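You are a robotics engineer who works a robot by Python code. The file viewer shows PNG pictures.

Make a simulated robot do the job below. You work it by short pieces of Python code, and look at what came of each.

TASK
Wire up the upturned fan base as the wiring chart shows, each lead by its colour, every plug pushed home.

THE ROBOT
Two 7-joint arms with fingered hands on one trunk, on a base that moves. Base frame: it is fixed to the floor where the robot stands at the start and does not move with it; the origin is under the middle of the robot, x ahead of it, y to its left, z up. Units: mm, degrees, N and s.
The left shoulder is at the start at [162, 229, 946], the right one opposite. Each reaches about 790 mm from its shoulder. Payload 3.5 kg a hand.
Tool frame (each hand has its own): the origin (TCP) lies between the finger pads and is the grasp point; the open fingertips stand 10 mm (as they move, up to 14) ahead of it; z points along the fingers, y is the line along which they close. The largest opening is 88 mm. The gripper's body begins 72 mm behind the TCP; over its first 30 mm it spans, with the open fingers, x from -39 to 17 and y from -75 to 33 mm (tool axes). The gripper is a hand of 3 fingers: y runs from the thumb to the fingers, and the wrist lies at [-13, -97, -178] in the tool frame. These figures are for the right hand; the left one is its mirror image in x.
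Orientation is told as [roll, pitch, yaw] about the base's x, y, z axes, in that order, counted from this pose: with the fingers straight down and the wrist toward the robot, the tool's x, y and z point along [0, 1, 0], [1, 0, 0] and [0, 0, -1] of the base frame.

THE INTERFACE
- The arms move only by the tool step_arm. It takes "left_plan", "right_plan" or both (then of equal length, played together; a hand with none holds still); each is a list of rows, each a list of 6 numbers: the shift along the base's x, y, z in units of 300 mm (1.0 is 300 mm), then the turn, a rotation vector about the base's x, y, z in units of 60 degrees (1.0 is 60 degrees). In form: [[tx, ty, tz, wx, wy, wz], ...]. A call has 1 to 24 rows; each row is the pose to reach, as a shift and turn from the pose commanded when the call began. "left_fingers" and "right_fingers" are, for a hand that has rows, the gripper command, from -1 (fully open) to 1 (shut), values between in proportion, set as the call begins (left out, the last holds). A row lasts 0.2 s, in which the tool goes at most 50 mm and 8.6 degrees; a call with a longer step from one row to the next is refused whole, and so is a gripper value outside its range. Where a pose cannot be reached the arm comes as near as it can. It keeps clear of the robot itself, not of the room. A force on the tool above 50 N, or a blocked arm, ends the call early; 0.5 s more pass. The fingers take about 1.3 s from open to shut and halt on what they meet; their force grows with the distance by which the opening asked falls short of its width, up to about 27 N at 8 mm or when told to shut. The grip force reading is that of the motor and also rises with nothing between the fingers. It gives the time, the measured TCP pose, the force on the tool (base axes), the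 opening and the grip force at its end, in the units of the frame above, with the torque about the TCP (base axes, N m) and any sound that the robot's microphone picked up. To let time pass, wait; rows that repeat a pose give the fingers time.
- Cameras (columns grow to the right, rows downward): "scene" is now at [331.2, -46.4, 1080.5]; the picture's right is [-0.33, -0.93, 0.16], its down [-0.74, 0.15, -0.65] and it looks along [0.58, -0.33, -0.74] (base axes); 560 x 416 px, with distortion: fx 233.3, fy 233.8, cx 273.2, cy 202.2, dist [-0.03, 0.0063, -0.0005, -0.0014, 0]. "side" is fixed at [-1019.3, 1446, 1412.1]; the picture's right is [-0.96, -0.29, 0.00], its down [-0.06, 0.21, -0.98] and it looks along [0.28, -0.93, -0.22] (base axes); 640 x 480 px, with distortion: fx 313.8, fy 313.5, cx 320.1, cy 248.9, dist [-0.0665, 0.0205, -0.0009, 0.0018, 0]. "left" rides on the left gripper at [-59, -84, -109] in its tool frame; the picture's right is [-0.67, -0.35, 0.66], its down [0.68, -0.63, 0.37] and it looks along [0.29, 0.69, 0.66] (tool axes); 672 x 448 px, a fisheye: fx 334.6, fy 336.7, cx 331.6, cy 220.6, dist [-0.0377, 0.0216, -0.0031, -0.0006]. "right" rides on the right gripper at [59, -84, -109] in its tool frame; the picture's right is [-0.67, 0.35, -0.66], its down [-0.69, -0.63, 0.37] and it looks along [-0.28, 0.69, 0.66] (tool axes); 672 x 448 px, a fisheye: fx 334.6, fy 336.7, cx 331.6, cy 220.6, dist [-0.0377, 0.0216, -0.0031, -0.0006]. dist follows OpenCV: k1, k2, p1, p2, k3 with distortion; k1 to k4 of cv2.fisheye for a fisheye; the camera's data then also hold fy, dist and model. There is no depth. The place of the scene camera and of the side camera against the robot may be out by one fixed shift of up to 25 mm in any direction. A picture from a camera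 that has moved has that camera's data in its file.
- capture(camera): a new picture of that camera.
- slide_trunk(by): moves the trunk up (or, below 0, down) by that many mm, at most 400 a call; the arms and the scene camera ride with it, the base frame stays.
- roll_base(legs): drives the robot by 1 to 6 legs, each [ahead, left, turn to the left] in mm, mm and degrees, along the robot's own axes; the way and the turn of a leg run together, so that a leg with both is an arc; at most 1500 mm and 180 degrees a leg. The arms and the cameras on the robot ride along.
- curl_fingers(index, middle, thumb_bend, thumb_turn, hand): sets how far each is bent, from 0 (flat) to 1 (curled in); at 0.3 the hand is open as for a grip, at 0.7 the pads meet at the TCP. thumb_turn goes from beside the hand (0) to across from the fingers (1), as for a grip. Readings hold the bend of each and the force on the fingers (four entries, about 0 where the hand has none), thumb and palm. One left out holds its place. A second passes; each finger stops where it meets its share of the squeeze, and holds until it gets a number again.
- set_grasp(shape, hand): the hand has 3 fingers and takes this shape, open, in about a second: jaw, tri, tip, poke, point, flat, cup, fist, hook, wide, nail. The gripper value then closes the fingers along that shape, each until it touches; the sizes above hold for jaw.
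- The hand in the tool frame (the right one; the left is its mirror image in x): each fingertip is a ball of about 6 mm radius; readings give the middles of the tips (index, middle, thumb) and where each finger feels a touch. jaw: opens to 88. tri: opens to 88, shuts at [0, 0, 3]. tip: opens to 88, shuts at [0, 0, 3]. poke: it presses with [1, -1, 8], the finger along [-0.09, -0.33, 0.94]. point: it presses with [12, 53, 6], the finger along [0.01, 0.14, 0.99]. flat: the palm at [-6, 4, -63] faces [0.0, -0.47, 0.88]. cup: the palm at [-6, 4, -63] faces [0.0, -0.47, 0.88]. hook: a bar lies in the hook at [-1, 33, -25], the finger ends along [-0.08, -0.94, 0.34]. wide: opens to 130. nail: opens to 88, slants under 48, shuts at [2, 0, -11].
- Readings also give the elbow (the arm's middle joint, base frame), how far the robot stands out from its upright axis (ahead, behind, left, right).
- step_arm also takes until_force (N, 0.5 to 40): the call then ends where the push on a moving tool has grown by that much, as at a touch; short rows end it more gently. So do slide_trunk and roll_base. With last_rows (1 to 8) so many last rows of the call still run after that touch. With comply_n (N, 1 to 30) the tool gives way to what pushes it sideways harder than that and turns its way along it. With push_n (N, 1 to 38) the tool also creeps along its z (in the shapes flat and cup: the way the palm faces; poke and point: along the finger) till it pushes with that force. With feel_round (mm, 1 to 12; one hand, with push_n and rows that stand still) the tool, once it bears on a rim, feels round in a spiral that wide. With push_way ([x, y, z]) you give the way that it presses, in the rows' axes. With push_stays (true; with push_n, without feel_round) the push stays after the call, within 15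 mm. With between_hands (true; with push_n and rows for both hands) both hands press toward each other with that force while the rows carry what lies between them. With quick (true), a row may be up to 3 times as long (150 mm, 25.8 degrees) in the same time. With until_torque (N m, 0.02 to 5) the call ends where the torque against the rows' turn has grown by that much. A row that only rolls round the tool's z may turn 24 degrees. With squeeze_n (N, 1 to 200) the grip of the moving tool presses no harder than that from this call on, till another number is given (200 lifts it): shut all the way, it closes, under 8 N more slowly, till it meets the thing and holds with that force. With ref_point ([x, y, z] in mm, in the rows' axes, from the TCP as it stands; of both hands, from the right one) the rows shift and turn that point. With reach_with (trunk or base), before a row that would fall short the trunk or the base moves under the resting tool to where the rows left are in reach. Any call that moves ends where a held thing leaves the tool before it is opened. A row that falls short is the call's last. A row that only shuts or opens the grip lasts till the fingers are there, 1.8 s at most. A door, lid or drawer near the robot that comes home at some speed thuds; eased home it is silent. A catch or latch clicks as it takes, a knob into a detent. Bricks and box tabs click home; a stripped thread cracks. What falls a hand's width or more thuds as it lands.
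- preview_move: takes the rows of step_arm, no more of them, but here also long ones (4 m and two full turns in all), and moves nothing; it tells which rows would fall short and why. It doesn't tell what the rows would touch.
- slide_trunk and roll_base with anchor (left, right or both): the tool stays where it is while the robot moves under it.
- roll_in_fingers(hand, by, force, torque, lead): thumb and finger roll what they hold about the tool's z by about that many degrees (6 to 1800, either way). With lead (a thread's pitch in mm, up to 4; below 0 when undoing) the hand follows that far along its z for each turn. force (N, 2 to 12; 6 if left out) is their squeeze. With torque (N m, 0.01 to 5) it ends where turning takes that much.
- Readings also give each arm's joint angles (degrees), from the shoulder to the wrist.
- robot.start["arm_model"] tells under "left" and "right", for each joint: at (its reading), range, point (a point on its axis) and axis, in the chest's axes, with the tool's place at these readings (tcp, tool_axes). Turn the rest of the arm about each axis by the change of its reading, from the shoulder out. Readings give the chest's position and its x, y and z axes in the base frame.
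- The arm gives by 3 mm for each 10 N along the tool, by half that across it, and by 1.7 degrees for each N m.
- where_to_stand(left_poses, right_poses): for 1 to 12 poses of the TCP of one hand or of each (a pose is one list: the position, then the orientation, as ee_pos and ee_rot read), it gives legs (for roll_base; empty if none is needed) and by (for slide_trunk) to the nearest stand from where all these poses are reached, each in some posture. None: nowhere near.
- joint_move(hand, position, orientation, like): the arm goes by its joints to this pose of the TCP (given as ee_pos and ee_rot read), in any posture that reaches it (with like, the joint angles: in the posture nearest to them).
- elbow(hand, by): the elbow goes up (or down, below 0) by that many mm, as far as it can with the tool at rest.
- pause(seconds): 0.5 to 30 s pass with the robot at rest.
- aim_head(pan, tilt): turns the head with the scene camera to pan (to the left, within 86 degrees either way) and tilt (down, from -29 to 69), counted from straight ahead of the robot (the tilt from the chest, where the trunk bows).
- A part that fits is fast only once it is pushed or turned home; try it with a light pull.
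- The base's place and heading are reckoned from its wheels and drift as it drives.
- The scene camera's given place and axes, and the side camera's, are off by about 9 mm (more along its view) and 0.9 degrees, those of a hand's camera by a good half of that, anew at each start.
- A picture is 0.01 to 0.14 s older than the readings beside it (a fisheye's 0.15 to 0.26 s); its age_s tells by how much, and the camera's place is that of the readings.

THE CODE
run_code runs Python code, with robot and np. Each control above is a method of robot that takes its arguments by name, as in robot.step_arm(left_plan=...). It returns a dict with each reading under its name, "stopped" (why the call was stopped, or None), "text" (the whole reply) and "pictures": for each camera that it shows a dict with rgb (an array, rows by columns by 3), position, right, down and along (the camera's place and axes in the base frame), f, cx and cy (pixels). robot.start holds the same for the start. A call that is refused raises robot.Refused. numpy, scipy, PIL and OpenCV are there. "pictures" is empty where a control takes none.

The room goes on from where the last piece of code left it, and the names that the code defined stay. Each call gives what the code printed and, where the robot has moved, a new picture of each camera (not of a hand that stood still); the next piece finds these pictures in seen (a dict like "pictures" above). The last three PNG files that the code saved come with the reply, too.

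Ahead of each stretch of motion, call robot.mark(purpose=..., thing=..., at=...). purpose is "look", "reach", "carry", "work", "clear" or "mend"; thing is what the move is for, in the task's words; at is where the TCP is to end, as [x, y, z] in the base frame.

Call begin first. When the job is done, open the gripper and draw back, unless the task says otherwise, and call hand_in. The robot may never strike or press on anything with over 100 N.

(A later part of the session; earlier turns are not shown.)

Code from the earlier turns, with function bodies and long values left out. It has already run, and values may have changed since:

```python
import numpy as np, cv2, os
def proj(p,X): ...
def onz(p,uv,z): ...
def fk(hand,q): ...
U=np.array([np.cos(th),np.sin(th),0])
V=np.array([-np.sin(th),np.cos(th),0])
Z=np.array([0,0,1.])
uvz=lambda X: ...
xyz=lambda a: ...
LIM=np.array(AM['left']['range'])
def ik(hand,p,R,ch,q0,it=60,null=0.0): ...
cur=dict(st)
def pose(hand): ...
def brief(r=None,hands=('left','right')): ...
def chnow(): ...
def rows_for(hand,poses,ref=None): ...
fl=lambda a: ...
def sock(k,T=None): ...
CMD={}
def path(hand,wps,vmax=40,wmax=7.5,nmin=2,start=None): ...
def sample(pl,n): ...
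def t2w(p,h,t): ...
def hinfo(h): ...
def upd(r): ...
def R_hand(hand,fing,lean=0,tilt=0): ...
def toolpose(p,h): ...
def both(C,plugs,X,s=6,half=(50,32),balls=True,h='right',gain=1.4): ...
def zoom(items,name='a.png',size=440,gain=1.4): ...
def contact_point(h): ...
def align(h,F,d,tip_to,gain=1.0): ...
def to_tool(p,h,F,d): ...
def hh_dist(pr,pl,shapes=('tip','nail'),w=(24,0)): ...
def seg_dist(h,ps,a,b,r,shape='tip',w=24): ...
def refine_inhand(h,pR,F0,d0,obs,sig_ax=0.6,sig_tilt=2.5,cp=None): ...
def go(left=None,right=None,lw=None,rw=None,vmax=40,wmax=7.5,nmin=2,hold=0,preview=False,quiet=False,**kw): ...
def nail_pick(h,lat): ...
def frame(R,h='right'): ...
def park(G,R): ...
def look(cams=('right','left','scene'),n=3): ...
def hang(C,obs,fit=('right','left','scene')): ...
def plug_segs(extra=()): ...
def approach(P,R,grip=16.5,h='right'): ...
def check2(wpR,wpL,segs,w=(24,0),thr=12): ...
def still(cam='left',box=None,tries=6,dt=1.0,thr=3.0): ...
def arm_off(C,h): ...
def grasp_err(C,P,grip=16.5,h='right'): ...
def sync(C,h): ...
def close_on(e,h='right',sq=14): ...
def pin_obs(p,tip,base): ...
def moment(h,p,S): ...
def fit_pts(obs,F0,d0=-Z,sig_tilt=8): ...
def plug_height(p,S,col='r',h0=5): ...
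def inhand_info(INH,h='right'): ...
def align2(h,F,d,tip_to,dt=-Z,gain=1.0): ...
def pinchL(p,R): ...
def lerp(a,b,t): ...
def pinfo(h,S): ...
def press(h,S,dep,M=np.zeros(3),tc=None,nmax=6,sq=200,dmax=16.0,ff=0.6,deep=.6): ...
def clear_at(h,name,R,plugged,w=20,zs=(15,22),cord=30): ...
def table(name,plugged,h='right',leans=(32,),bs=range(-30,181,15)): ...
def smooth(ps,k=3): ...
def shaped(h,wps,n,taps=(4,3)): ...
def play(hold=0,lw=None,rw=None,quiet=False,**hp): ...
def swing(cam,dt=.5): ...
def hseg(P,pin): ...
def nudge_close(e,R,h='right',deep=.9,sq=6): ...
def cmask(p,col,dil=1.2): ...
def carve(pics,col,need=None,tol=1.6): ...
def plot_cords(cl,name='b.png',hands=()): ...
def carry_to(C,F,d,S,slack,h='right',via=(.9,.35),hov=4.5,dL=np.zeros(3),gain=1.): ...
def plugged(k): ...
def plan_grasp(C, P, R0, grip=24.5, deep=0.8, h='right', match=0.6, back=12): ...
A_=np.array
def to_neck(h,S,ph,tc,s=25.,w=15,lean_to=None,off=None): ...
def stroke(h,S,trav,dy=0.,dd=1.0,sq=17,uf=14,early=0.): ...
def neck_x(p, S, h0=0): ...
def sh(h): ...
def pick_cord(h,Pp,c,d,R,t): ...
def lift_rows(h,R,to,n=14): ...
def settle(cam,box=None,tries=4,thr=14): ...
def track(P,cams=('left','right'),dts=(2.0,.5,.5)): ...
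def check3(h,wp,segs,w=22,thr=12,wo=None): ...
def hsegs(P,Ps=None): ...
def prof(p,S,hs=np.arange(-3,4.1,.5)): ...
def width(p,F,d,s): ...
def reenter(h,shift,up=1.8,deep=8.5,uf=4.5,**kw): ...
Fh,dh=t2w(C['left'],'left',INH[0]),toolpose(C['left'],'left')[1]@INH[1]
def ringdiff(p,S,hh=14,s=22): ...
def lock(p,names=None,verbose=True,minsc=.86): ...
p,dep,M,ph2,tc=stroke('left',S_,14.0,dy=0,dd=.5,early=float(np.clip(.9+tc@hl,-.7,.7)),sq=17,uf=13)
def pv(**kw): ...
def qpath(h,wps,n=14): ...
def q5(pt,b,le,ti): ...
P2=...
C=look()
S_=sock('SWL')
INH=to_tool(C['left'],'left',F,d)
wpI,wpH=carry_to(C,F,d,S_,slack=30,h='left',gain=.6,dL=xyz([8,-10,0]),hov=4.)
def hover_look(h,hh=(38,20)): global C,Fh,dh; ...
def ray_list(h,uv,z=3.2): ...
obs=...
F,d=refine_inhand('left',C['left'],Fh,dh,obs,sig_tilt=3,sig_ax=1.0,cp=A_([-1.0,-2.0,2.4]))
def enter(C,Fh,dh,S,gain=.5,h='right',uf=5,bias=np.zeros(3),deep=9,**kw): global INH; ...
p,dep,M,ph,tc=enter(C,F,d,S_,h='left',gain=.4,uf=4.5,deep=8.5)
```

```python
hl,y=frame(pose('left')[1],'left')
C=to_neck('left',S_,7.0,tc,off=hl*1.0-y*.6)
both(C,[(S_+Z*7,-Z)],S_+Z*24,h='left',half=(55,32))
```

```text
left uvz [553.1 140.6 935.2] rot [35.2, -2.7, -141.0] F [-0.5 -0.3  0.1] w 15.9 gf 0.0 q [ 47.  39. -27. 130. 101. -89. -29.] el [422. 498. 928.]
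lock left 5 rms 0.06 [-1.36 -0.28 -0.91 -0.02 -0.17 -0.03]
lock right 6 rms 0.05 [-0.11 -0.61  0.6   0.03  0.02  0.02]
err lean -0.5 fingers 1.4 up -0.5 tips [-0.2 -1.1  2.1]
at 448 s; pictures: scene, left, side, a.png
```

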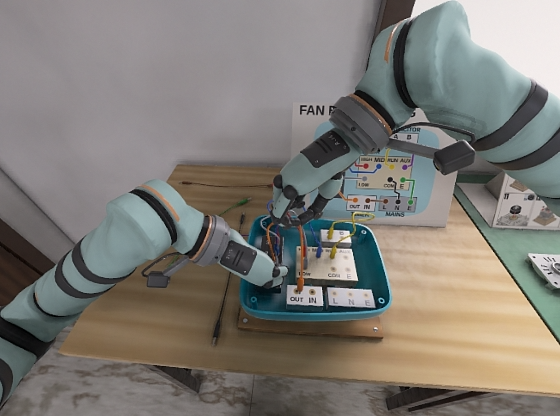

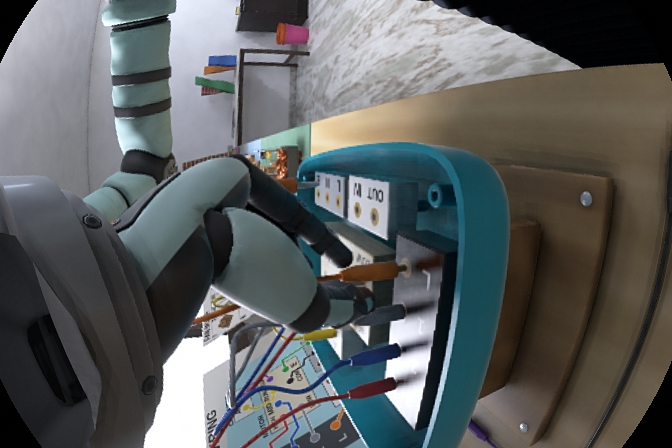

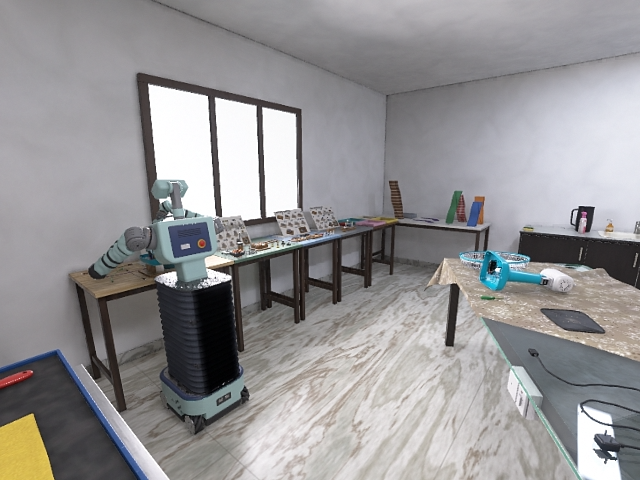

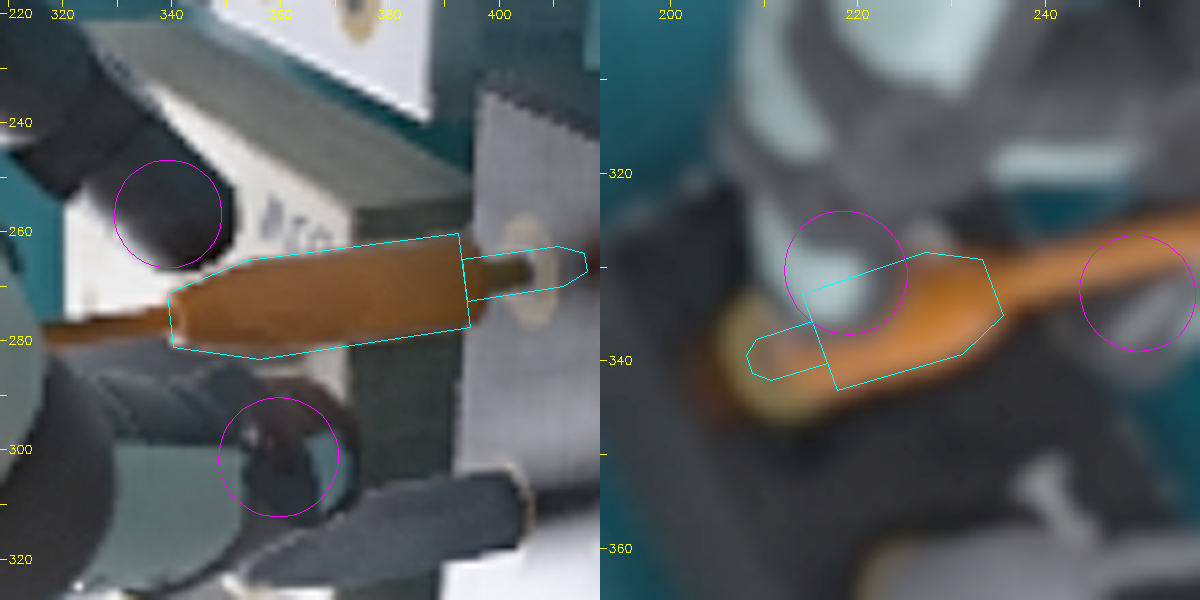

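```python
def press_neck(h,C,ph0,noff=np.zeros(3),deep=.8,ref=None):
    global p,dep,M,ph2,tc
    e=grasp_err(C,(S_+Z*ph0+noff,-Z),25,h); Rn=pose(h)[1]; hl,y=frame(Rn,h)
    nudge_close(e,Rn,h,deep=deep)
    p,dep,M,ph2,tc=pinfo(h,S_)
    t=A_(cur[h+'_fingertips']); ff=cur[h+'_finger forces']
    assert ff[0]>3 and t[0,1]-t[2,1]>13.8,'grip'
    assert abs(-tc@hl-.9)<1.6,'off'
    p,dep,M,ph2,tc=stroke(h,S_,ph0+7,dy=0,dd=.5,early=float(np.clip(.9+tc@hl,-.7,.7)),sq=17,uf=13)
    prof(p,S_,np.arange(-1.5,2.6,.5))
    if ref: prof(p,sock(ref),np.arange(-1.5,2.6,.5))
    zoom([(p,S_+Z*15,50,[(S_,-Z)]),(p,S_+Z*3,22,[])],size=600)
press_neck('left',C,7.0,ref='SW1')
```

```text
err lean -0.5 fingers 1.4 up -0.5 tips [-0.2 -1.1  2.1]
{'grip_width': 3.0, 'grip_force': 6.1, 'finger forces': [6.1, 0.1, 0.0, 0.0, 5.4, 0.0], 'fingertips': [[-2.5, 5.8, 3.6], [7.4, -2.7, -43.9], [0.2, -9.9, 2.9]], 'touch': [[-1.2, 3.6, 4.6], None, [-0.1, -5.6, 3.1]]}
   depth -0.1 ph 2.7 TC deep 0.2 y -0.1 | tips deep -0.5 y -2.1 z 31.4 dz 1.4 | F deep -0.2 y 0.3 | M deep 7 y 25
stopped in row 5 (left hand): the force  [553.3 139.  926.2] F [-2.  -0.5  6.1] [17.4, 0.1, 0.0, 0.0, 16.4, 0.0] [[-1.3, 2.3, 3.9], None, [1.0, -4.7, 3.9]] 451.3
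   depth 8.3 ph 7.4 TC deep 0.5 y 2.3 | tips deep -0.2 y 0.4 z 24.3 dz 1.4 | F deep -1.5 y 1.4 | M deep -15 y 47
[(-1.5, (30, 13, 4)), (-1.0, (30, 15, 3)), (-0.5, (48, 32, 17)), (0.0, (59, 41, 23)), (0.5, (51, 31, 11)), (1.0, (44, 22, 1)), (1.5, (51, 27, 5)), (2.0, (53, 28, 5)), (2.5, (55, 30, 6))]
[(-1.5, (22, 22, 24)), (-1.0, (23, 22, 22)), (-0.5, (31, 29, 27)), (0.0, (36, 33, 32)), (0.5, (31, 30, 31)), (1.0, (21, 22, 25)), (1.5, (22, 25, 30)), (2.0, (23, 27, 32)), (2.5, (25, 28, 34))]
box (317, 227) scale 6.0 at x 0
box (367, 252) scale 13.64 at x 600
at 451 s; pictures: scene, left, side, a.png
```

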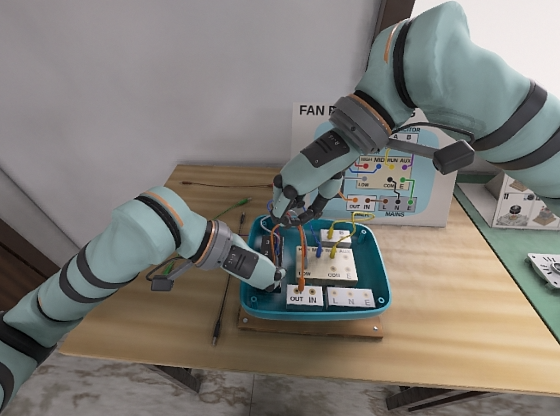

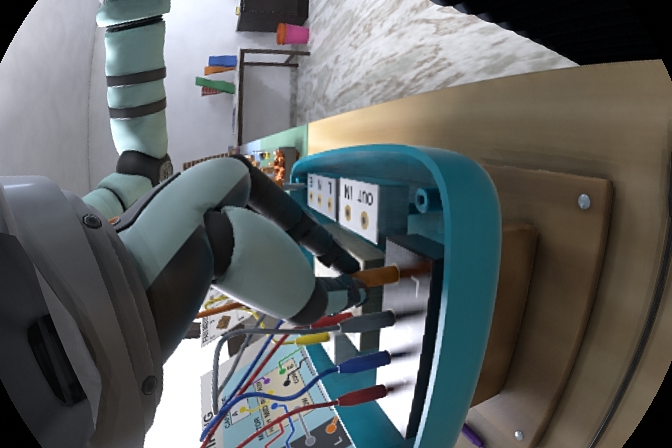

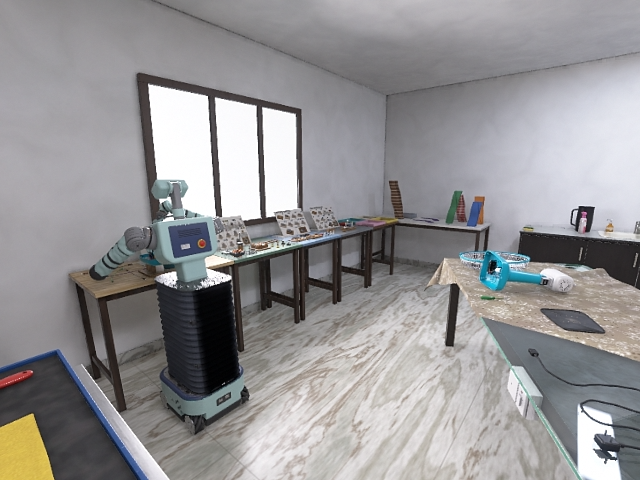

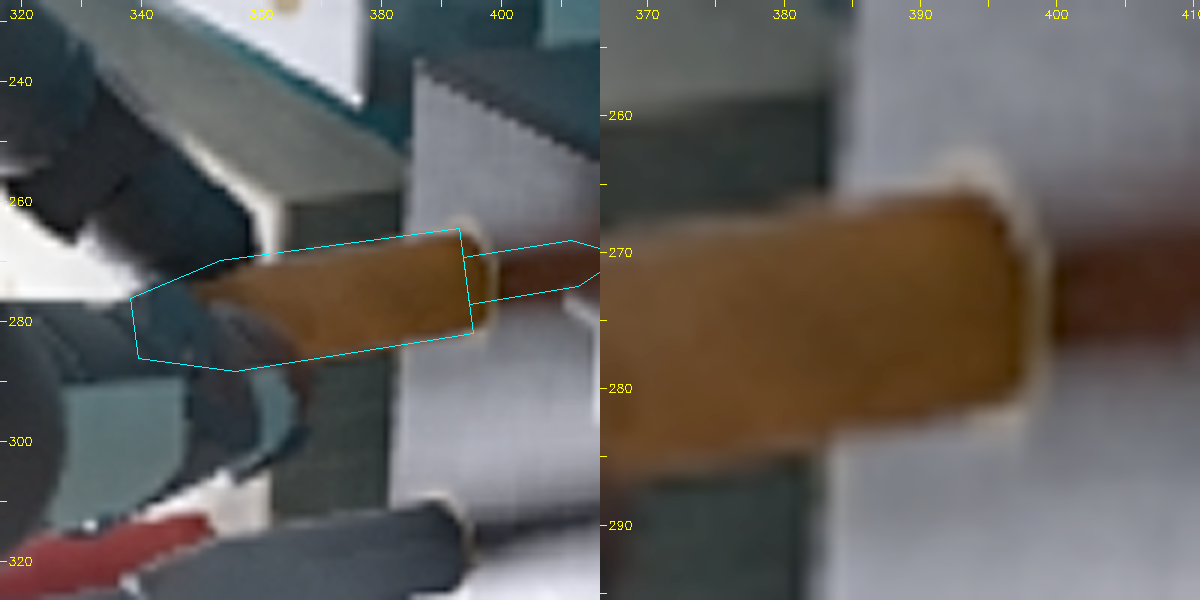

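```python
plugged('SWL'); C=look(('right','scene'))
Ps=hang(C,{'right':(182,290),'scene':(299,285)},fit=('right','scene'))
pH,RHc=pose('right'); offS=RHc.T@(Ps[0]-pH); print(uvz(Ps[0]-pH))
S_=sock('OUT'); RI=R_hand('left',-98,35); RH=R_hand('right',112,2,10)
Fw=xyz([532,97,946]); pHw=Fw-RH@offS; print('holder',uvz(pHw))
Gw=Fw+Z*17; wait=Gw-RI[:,2]*62-RI[:,1]*18; print('wait',uvz(wait))
p0,R0=pose('left'); CMD['left']=(p0,R0); hl,y=frame(R0,'left')
wl=[(p0+Z*9+hl*8,R0),(p0+Z*30+hl*28-y*4,R0),(wait+V*22-Z*8+U*6,lerp((p0,R0),(p0,RI),.6)[1]),(wait,RI)]
L=[(p0,R0)]*2+sample(path('left',wl),11)
Rr=[CMD['right']]*1+shaped('right',[(pHw,RH)],6)
Rr+=[Rr[-1]]*(len(L)-len(Rr))
def sim2(L,Rr,offS,h='left',w=20):
  for a,b in zip(L,Rr):
    if h=='right': a,b=b,a
    F=b[0]+b[1]@offS
    print(uvz(a[0]).round(),uvz(F).round(),'hh',(hh_dist(b,a,('nail','tip'),(0,w)) if h=='left' else hh_dist(a,b,('tip','nail'),(w,0)))[0],'short',seg_dist(h,a,F-Z*14,F+Z*80,4.5,'tip',w),[(nm,float(dd[0]),dd[1]) for nm,a_,b_,r_ in plug_segs() for dd in [seg_dist(h,a,a_,b_,r_,'tip',w)] if dd[0]<6])
sim2(L,Rr,offS)
print('strand',np.linalg.norm(pHw+Z*11-sock('SWL')-Z*30),np.linalg.norm(pH+Z*11-sock('SWL')-Z*30))
print('grasp hh',hh_dist((pHw,RH),(Gw,RI),('nail','tip'),(0,22)))
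print(robot.preview_move(left_plan=rows_for('left',L,CMD['left']),right_plan=rows_for('right',Rr,CMD['right']))['text'][:150])
```

```text
lock right 6 rms 0.04 [-0.35 -0.11  0.72  0.02  0.02  0.02]
lock scene 7 rms 0.10 [ 1.04  0.83  0.56 -0.03  0.08  0.01]
F [514.4  95.  951.3] d [-0.035 -0.058 -0.998] tilt 3.9
[ -26.54461344  -15.54775329 -110.49766609]
holder [ 563.08347664  107.05860325 1055.94873954]
wait [ 499.28946116  119.77406274 1013.78742675]
[553. 139. 926.] [514.  96. 949.] hh 42.0 short (np.float64(9.0), 'ix0') [('SWL', 3.4, 'ix2')]
[553. 139. 926.] [514.  96. 949.] hh 42.1 short (np.float64(8.9), 'ix0') [('SWL', 3.4, 'ix2')]
[550. 141. 930.] [514.  96. 949.] hh 41.9 short (np.float64(8.3), 'ix0') [('SWL', 3.8, 'ix2')]
[542. 147. 941.] [516.  96. 949.] hh 44.7 short (np.float64(12.0), 'ix0') []
[534. 150. 953.] [518.  96. 948.] hh 47.8 short (np.float64(16.3), 'md0') []
[527. 152. 964.] [521.  96. 948.] hh 46.9 short (np.float64(18.9), 'md0') []
[521. 150. 976.] [525.  97. 947.] hh 45.9 short (np.float64(20.9), 'md0') []
[515. 147. 988.] [528.  97. 947.] hh 45.8 short (np.float64(23.2), 'md0') []
[509. 143. 997.] [530.  97. 946.] hh 47.7 short (np.float64(25.6), 'md0') []
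[ 505.  137. 1005.] [531.  97. 946.] hh 50.3 short (np.float64(26.6), 'ix1') []
[ 502.  130. 1010.] [532.  97. 946.] hh 52.8 short (np.float64(25.9), 'ix2') []
[ 500.  122. 1013.] [532.  97. 946.] hh 53.2 short (np.float64(23.9), 'ix2') []
[ 499.  120. 1014.] [532.  97. 946.] hh 53.0 short (np.float64(23.6), 'ix2') []
strand 139.15440295152595 144.5062015113653
grasp hh (np.float64(20.4), 'ix0', 'wrist')
every row is in reach
left fingertips at the last pose, as now bent (base frame): [[505.0, -90.0, 1009.0], [489.0, -72.0, 1056.0], [513.0, -79.0, 1011
at 451 s; pictures: scene, side
```

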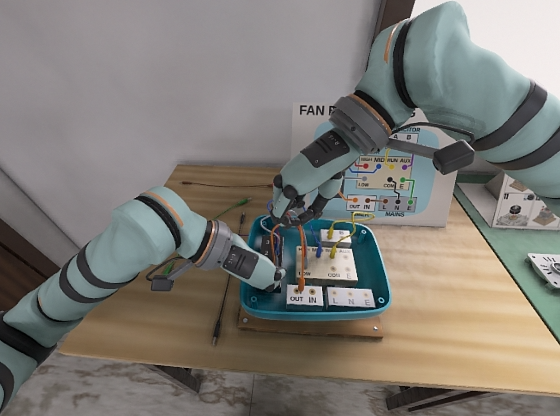

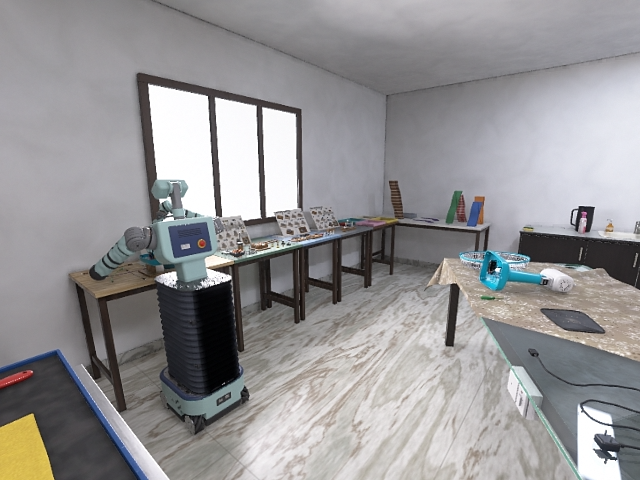

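```python
robot.mark(purpose='reach',thing='second plug of the orange lead',at=fl(wait))
r=play(left=L,right=Rr,lw=20,squeeze_n=6)
upd(robot.pause(seconds=2.0))
C=look()
zoom([(C['left'],Fw+Z*15,60,[(Fw,-Z)]),(C['right'],Fw+Z*15,40,[(Fw,-Z)]),(C['scene'],Fw+Z*15,30,[(Fw,-Z)])])
```

```text
left 13 max step 15 mm 2.9 deg
right 13 max step 4 mm 1.0 deg
left uvz [ 499.   120.4 1011.4] rot [35.0, 0.0, -120.9] F [-0.1 -0.8  0.1] w 22.4 gf 0.1 q [  54.    7.  -20.  144.  120. -163.   45.] el [447. 334. 898.]
right uvz [ 566.   105.7 1056.9] rot [-1.9, -9.8, 89.7] F [ 0.2 -0.  -0.1] w 0.0 gf 6.2 q [ 85.  46. -43. 102. 144. -92. -11.] el [ 508. -246. 1100.]
lock right 7 rms 0.04 [-0.48 -0.45  0.66  0.06 -0.01 -0.01]
lock left 5 rms 0.16 [-0.27  0.13 -0.99 -0.08 -0.01 -0.06]
lock scene 6 rms 0.09 [ 1.03  0.73  0.36 -0.03  0.09  0.04]
box (337, 219) scale 3.67 at x 0
box (140, 250) scale 5.5 at x 440
box (269, 244) scale 7.33 at x 880
at 458 s; pictures: scene, right, left, side, a.png
```

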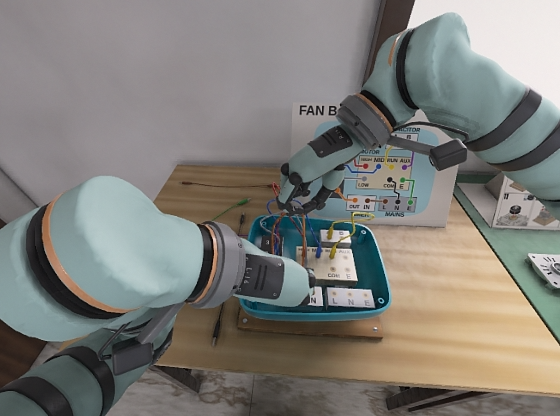

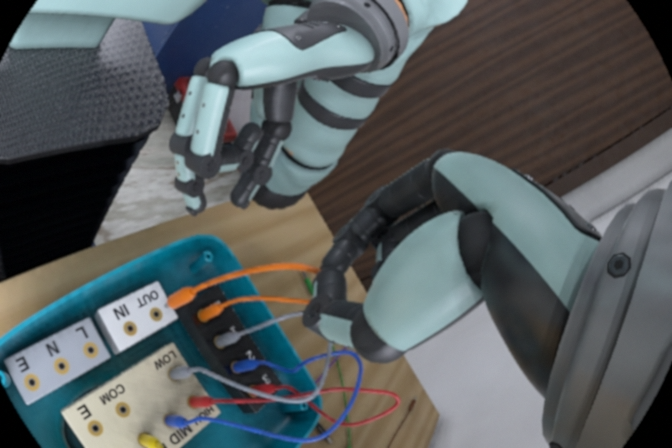

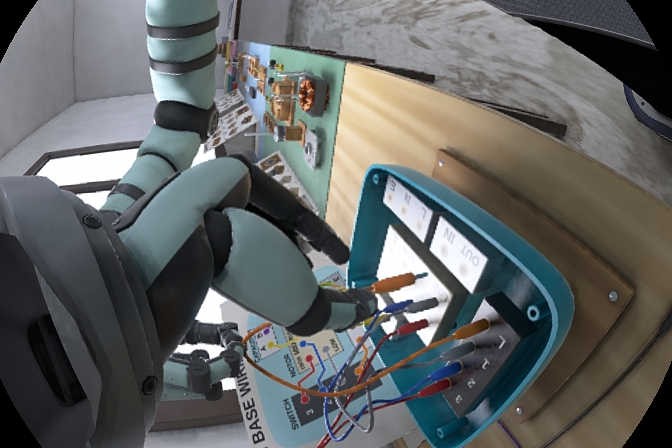

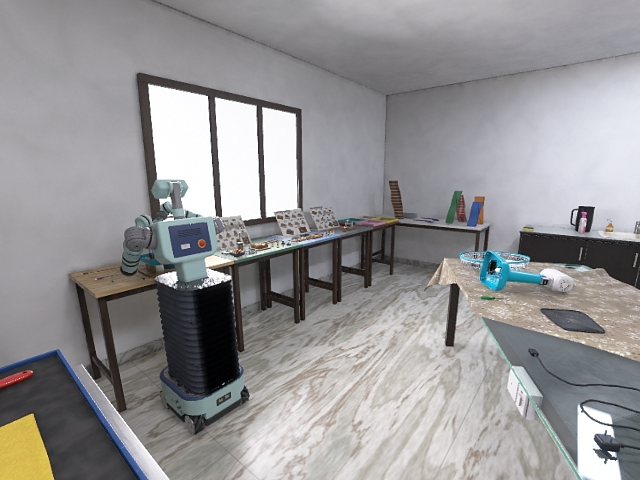

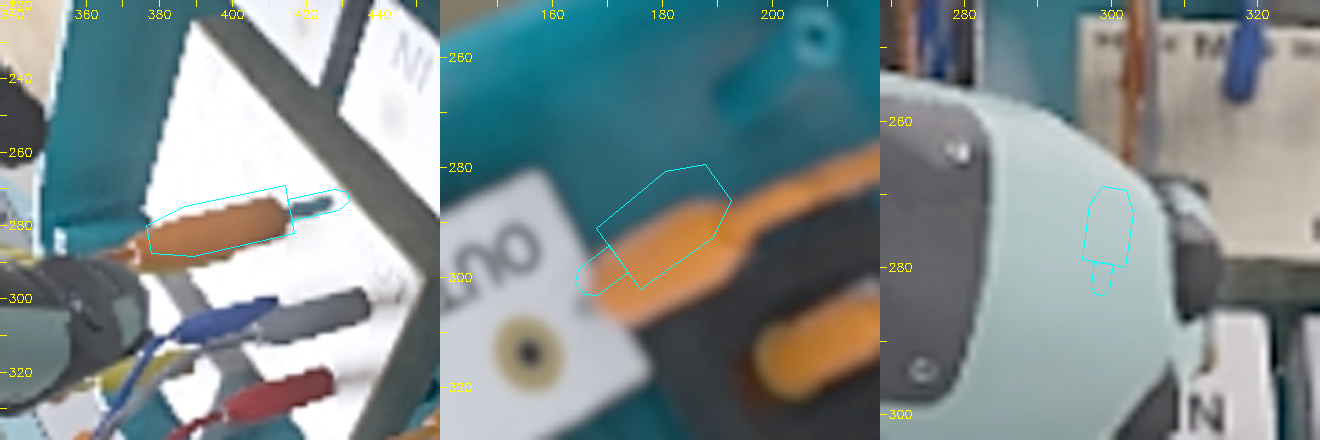

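```python
P=hang(C,{'left':(395,282),'right':(181,297)},fit=('left','right'))
qL=A_(cur['left_joint angles'],float)
def selfmotion(h,p_,R_,q0,n=22):
    ch=chnow(); q,e_,pts=ik(h,p_,R_,ch,q0,it=60); out=[(q.round(),uvz(pts[3]).round(),round(e_,1))]
    for sg in (1,-1):
        qq=q.copy(); prev=None
        for i in range(n):
            pp,RR,pt,axs=fk(h,qq); J=np.r_[np.cross(axs,pp-pt).T/300,axs.T]; nn=np.linalg.svd(J)[2][-1]
            if prev is None: nn=nn*sg
            elif nn@prev<0: nn=-nn
            prev=nn; qq,e_,pts=ik(h,p_,R_,ch,np.clip(qq+nn*8,LIM[:,0],LIM[:,1]),it=5)
            if e_>2: break
            if i%3==2: out.append((qq.round(),uvz(pts[3]).round(),round(e_,1)))
    return out
for b in (-98,-112):
  for z in (965,925):
    print(b,z)
    for o in selfmotion('left',xyz([534,98,z]),R_hand('left',b,35),qL,15): print('   ',*o)
```

```text
F [535.7  94.9 947.6] d [-0.049 -0.016 -0.999] tilt 3.0
-98 965
    [  38.  -15.  -16.  135.   95. -164.   12.] [354. 245. 852.] 0.3
    [  38.  -15.  -16.  135.   95. -164.   12.] [354. 245. 852.] 0.5
    [  38.  -15.  -16.  135.   95. -164.   12.] [354. 245. 852.] 0.5
    [  38.  -15.  -16.  135.   95. -164.   12.] [354. 245. 852.] 0.5
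    [  38.  -15.  -16.  135.   95. -164.   12.] [354. 245. 852.] 0.5
    [  38.  -15.  -16.  135.   95. -164.   12.] [354. 245. 852.] 0.5
    [  43.   -2.  -20.  136.   90. -146.   10.] [389. 303. 856.] 0.0
    [  48.   12.  -26.  136.   87. -128.   11.] [426. 364. 880.] 0.0
    [  55.   25.  -34.  137.   84. -112.   12.] [456. 418. 923.] 0.0
    [ 64.  37. -43. 137.  80. -96.  15.] [479. 459. 981.] 0.0
    [ 75.  46. -54. 138.  76. -81.  18.] [ 492.  483. 1046.] 0.0
-98 925
    [  26.  -23.  -16.  135.   74. -150.  -17.] [294. 215. 842.] 0.3
    [  32.   -7.  -21.  135.   77. -138.   -8.] [337. 289. 830.] 0.0
    [  39.    9.  -27.  135.   77. -124.   -2.] [381. 358. 846.] 0.0
    [  47.   22.  -35.  136.   76. -108.    4.] [421. 417. 885.] 0.0
    [ 56.  34. -45. 136.  73. -94.   9.] [454. 459. 941.] 0.0
    [ 67.  44. -56. 137.  69. -80.  15.] [ 477.  484. 1005.] 0.0
-112 965
    [  42.   -9.  -11.  132.  114. -164.    9.] [377. 270. 856.] 0.2
    [  42.  -10.  -11.  132.  114. -164.    9.] [377. 270. 856.] 1.7
    [  42.  -10.  -11.  132.  114. -164.    9.] [377. 270. 856.] 1.7
    [  42.  -10.  -11.  132.  114. -164.    9.] [377. 270. 856.] 1.7
    [  42.  -10.  -11.  132.  114. -164.    9.] [377. 270. 856.] 1.7
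    [  42.  -10.  -11.  132.  114. -164.    9.] [377. 270. 856.] 1.7
    [  44.   -1.  -15.  132.  105. -146.    0.] [396. 310. 859.] 0.0
    [  47.   11.  -20.  132.   99. -128.   -4.] [421. 363. 876.] 0.0
    [  52.   23.  -27.  132.   95. -110.   -6.] [446. 417. 910.] 0.0
    [ 59.  35. -36. 133.  92. -92.  -7.] [465. 461. 960.] 0.0
    [ 68.  45. -46. 133.  89. -76.  -7.] [ 478.  492. 1019.] 0.0
-112 925
    [  31.  -18.  -10.  131.  103. -164.   -8.] [322. 236. 842.] 0.3
    [  31.  -18.  -10.  131.  103. -164.   -7.] [322. 236. 842.] 0.9
    [  31.  -18.  -10.  131.  103. -164.   -7.] [322. 236. 842.] 0.9
    [  31.  -18.  -10.  131.  103. -164.   -7.] [322. 236. 842.] 0.9
    [  31.  -18.  -10.  131.  103. -164.   -7.] [322. 236. 842.] 0.9
    [  31.  -18.  -10.  131.  103. -164.   -7.] [322. 236. 842.] 0.9
    [  34.   -7.  -14.  131.   96. -146.  -13.] [346. 287. 835.] 0.0
    [  38.    6.  -20.  131.   92. -127.  -14.] [377. 349. 844.] 0.0
    [  43.   19.  -27.  132.   89. -110.  -14.] [408. 407. 872.] 0.0
    [ 51.  32. -36. 132.  86. -93. -13.] [437. 456. 918.] 0.0
    [ 60.  42. -46. 133.  83. -77. -12.] [459. 489. 975.] 0.0
at 458 s; pictures: none, as the robot has not moved
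```

```python
G,RG,wp=plan_grasp(C,P,R_hand('left',-104,33.5),grip=17,deep=.3,h='left')
check3('left',wp,hsegs(P),w=22)
t_=pv(left=wp); print(t_); assert 'every row' in t_
robot.mark(purpose='reach',thing='second plug of the orange lead',at=fl(wp[-1][0]))
r=go(left=wp,vmax=18,hold=3)
C=look()
e=grasp_err(C,P,17,'left')
both(C,[P],P[0]+Z*12,h='left')
```

```text
in-hand lean 36.0 ytilt 0.6
hands 9.6 ('ix0', 'wrist')
  hang 4.5 ('th2', 14) end 4.5
every row is in reach
left uvz [535.9  94.9 966.8] rot [33.4, -0.6, -127.1] F [-0.8  0.5  0.8] w 22.4 gf 0.0 q [  43.   -4.  -17.  134.  100. -150.    9.] el [391. 293. 860.]
lock right 6 rms 0.05 [-0.59 -0.61  0.73  0.06 -0.01  0.  ]
lock left 6 rms 0.23 [-1.51  1.03 -0.86  0.02  0.16  0.08]
lock scene 7 rms 0.13 [ 0.91  0.76  0.2  -0.04  0.09  0.01]
err lean 0.5 fingers 0.3 up -1.2 tips [ 0.2 -0.4  2.4]
at 460 s; pictures: scene, left, side, a.png
```

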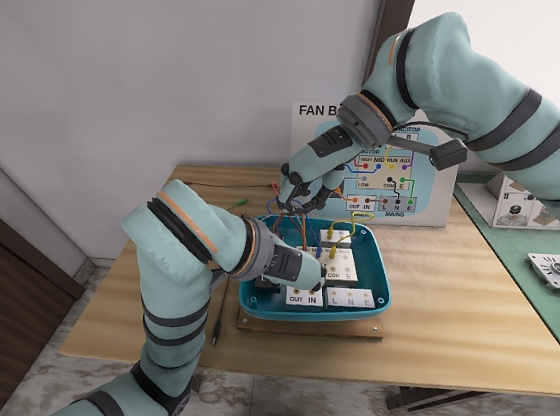

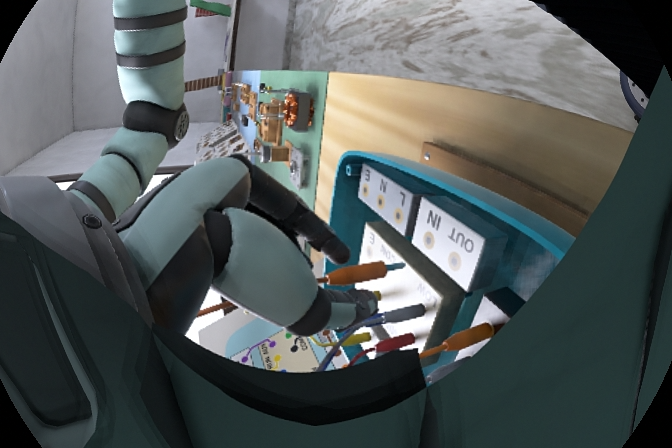

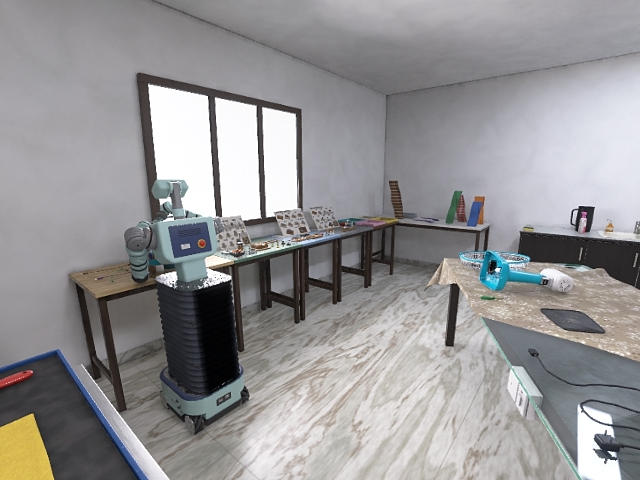

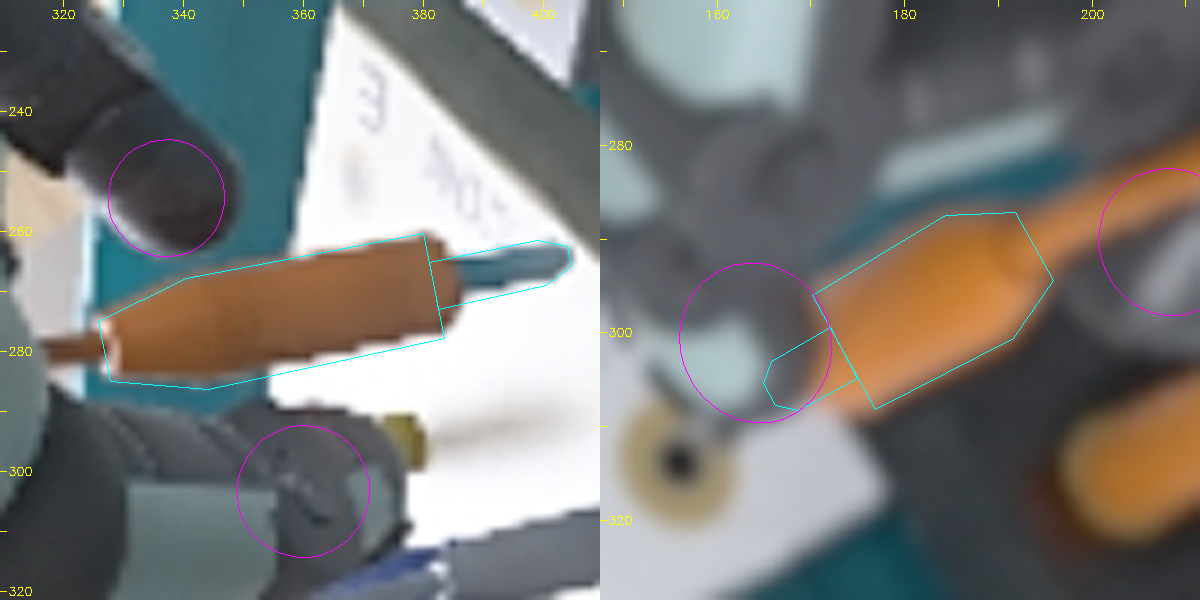

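```python
robot.mark(purpose='reach',thing='second plug of the orange lead',at=fl(wp[-1][0]))
r=upd(robot.elbow(hand='left',by=110)); CMD.pop('left',None); brief(r,['left'])
upd(robot.pause(seconds=.5))
C=look()
e=grasp_err(C,P,17,'left')
both(C,[P],P[0]+Z*12,h='left')
```

```text
left uvz [535.5  95.9 967. ] rot [33.5, -0.7, -127.0] F [ 0.1 -0.4  0.1] w 22.4 gf 0.0 q [ 61.  34. -38. 135.  87. -97.   6.] el [475. 450. 964.]
lock right 6 rms 0.05 [-0.51 -0.3   0.7   0.05 -0.01 -0.01]
lock left 6 rms 0.19 [-0.32 -0.38 -1.72  0.03  0.14  0.06]
lock scene 7 rms 0.10 [ 0.97  0.8   0.28 -0.04  0.07 -0.  ]
err lean 0.4 fingers 0.9 up -1.4 tips [ 0.2 -0.4  2.4]
at 462 s; pictures: scene, side, a.png
```

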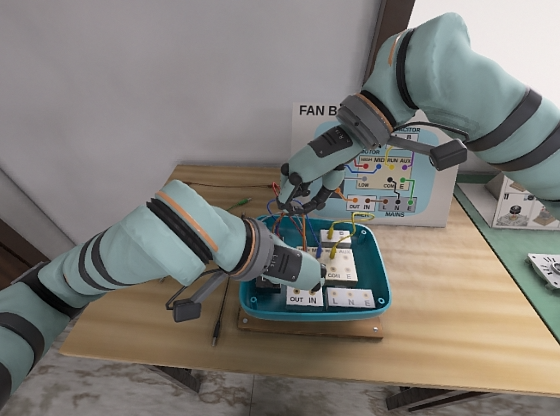

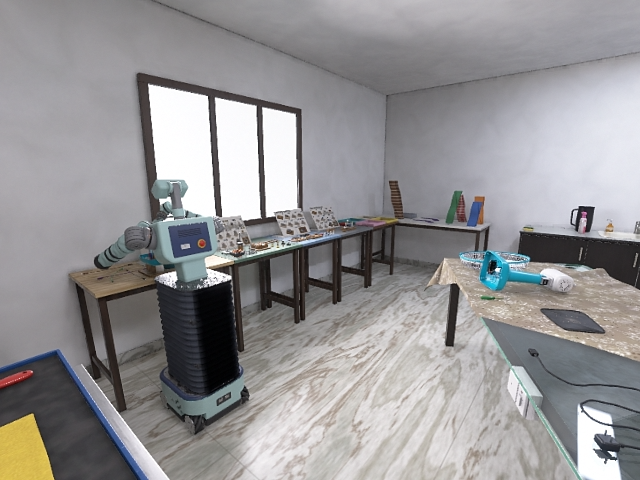

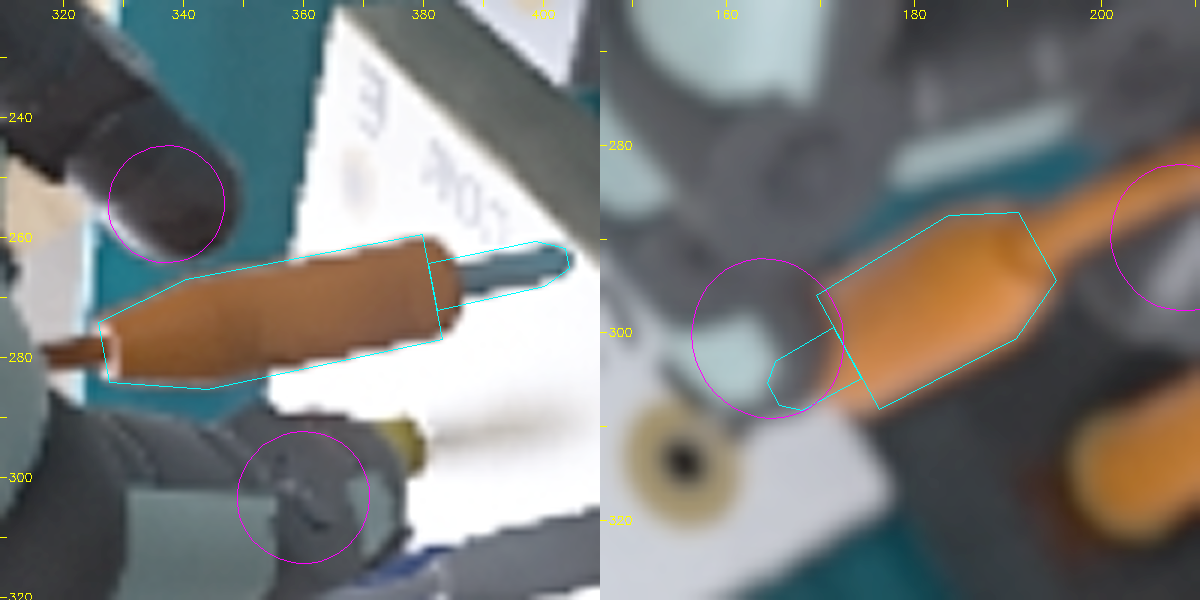

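```python
hl,y=frame(RG,'left'); P2=P
nudge_close(e-y*(e@y),RG,'left',deep=.0)
C=look()
both(C,[P2],P2[0]+Z*8,h='left')
```

```text
{'grip_width': 5.7, 'grip_force': 6.0, 'finger forces': [4.9, 0.0, 0.0, 0.0, 4.9, 0.0], 'fingertips': [[-0.6, 6.5, 2.9], [7.1, -3.0, -43.2], [-0.2, -9.8, 2.8]], 'touch': [[-0.1, 4.3, 2.4], None, [-0.1, -5.1, 1.4]]}
lock right 7 rms 0.04 [-0.51 -0.5   0.66  0.05 -0.01 -0.  ]
lock left 5 rms 0.07 [-0.35  0.82 -1.15  0.14  0.04  0.1 ]
lock scene 7 rms 0.09 [ 0.94  0.77  0.21 -0.04  0.07  0.  ]
at 464 s; pictures: scene, left, side, a.png
```

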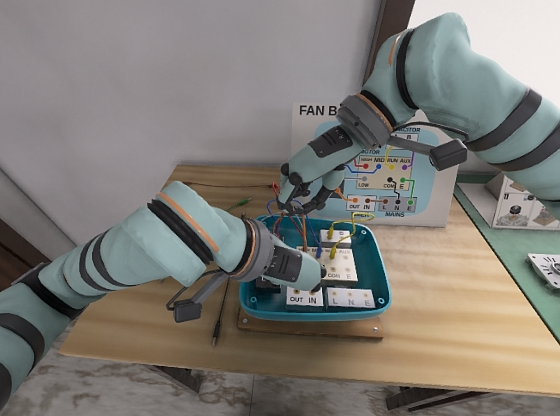

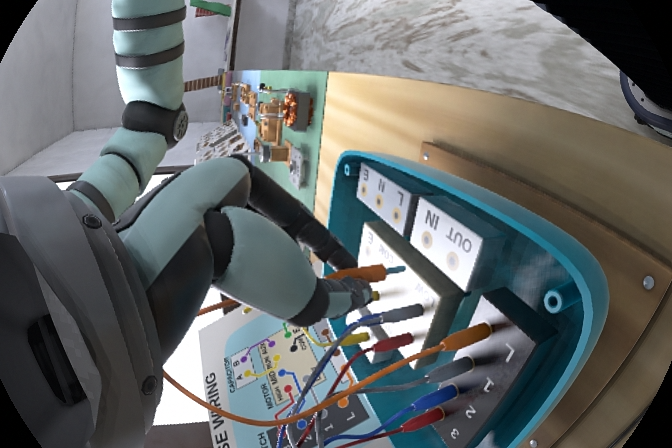

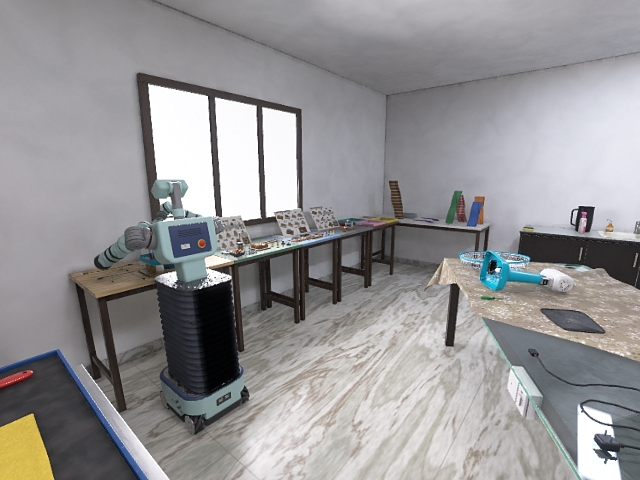

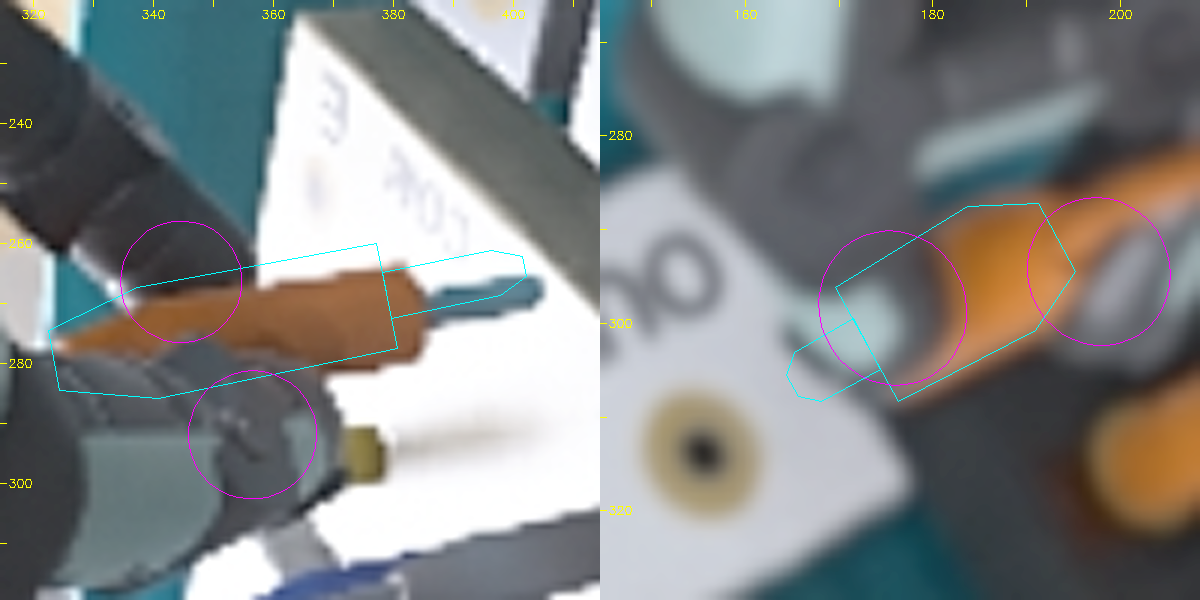

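```python
obs=pin_obs(C['left'],(405.2,267.9),(387,270.7))+[(C['left'],2,A_([377,272.6]),.35,True),(C['right'],14,A_([184,296.7]),.7,True),(C['right'],-13.6,A_([170,303.5]),1.5)]
F,d=refine_inhand('left',C['left'],*P2,obs,sig_tilt=4,sig_ax=1.2,cp=A_([-.3,-1.4,2.4]))
INH=to_tool(C['left'],'left',F,d); print(INH)
wpI,wpH=carry_to(C,F,d,S_,slack=33,h='left',gain=.6,dL=xyz([14,-4,0]),hov=4.)
assert np.linalg.norm(wpI[-1][0]-pose('left')[0])<35
robot.mark(purpose='carry',thing='second plug of the orange lead to OUT',at=fl(wpI[-1][0]))
r=go(left=wpI,right=wpH,vmax=14,hold=3); hinfo('left')
hover_look('left')
```

```text
chi2 2.7 tip [534.79  98.62 933.67] sd [0.51 0.64 0.53] d [-0.067  0.058 -0.996] tilt 5.1 grip at 17.2
(array([-11.255157  ,  -1.91213035,  15.67808993]), array([-0.61620406, -0.05077091,  0.78594839]))
move [ -1.5   1.8 -28. ] strand now 93 seated 84
 hands (np.float64(31.4), 'ix0', 'wrist') []
 hands (np.float64(28.6), 'ix0', 'wrist') []
left uvz [534.5  97.9 937.7] rot [36.1, -2.4, -127.2] F [ 0.3  0.1 -0.8] w 5.6 gf 6.3 q [ 52.  33. -38. 137.  78. -92.  -2.] el [442. 462. 928.]
right uvz [576.3 104.6 996.9] rot [-1.8, -9.7, 89.7] F [0.4 0.7 0.1] w 0.0 gf 5.8 q [ 78.  44. -44. 102. 138. -89. -17.] el [ 504. -247. 1059.]
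{'grip_width': 5.6, 'grip_force': 6.3, 'finger forces': [5.0, 0.0, 0.0, 0.0, 4.9, 0.1], 'fingertips': [[-0.6, 6.5, 2.9], [7.3, -1.5, -49.3], [-0.2, -9.8, 2.8]], 'touch': [[-1.2, 4.8, 2.8], None, [-0.4, -4.9, 1.9]]}
lock right 6 rms 0.05 [-0.09 -0.52 -0.54  0.    0.    0.01]
lock left 4 rms 0.32 [-0.42  1.11 -1.2   0.13 -0.01  0.08]
lock scene 5 rms 0.09 [ 1.18  0.73  0.77 -0.04  0.08  0.02]
tip [-0.8  0.1  4.1] hole px {'right': array([180. , 274.2]), 'left': array([411.9, 267.6]), 'scene': array([296. , 290.9])}
box (347, 233) scale 6.84 at x 0
box (165, 248) scale 13.0 at x 520
box (282, 274) scale 18.57 at x 1040
at 466 s; pictures: scene, right, left, side, a.png
```

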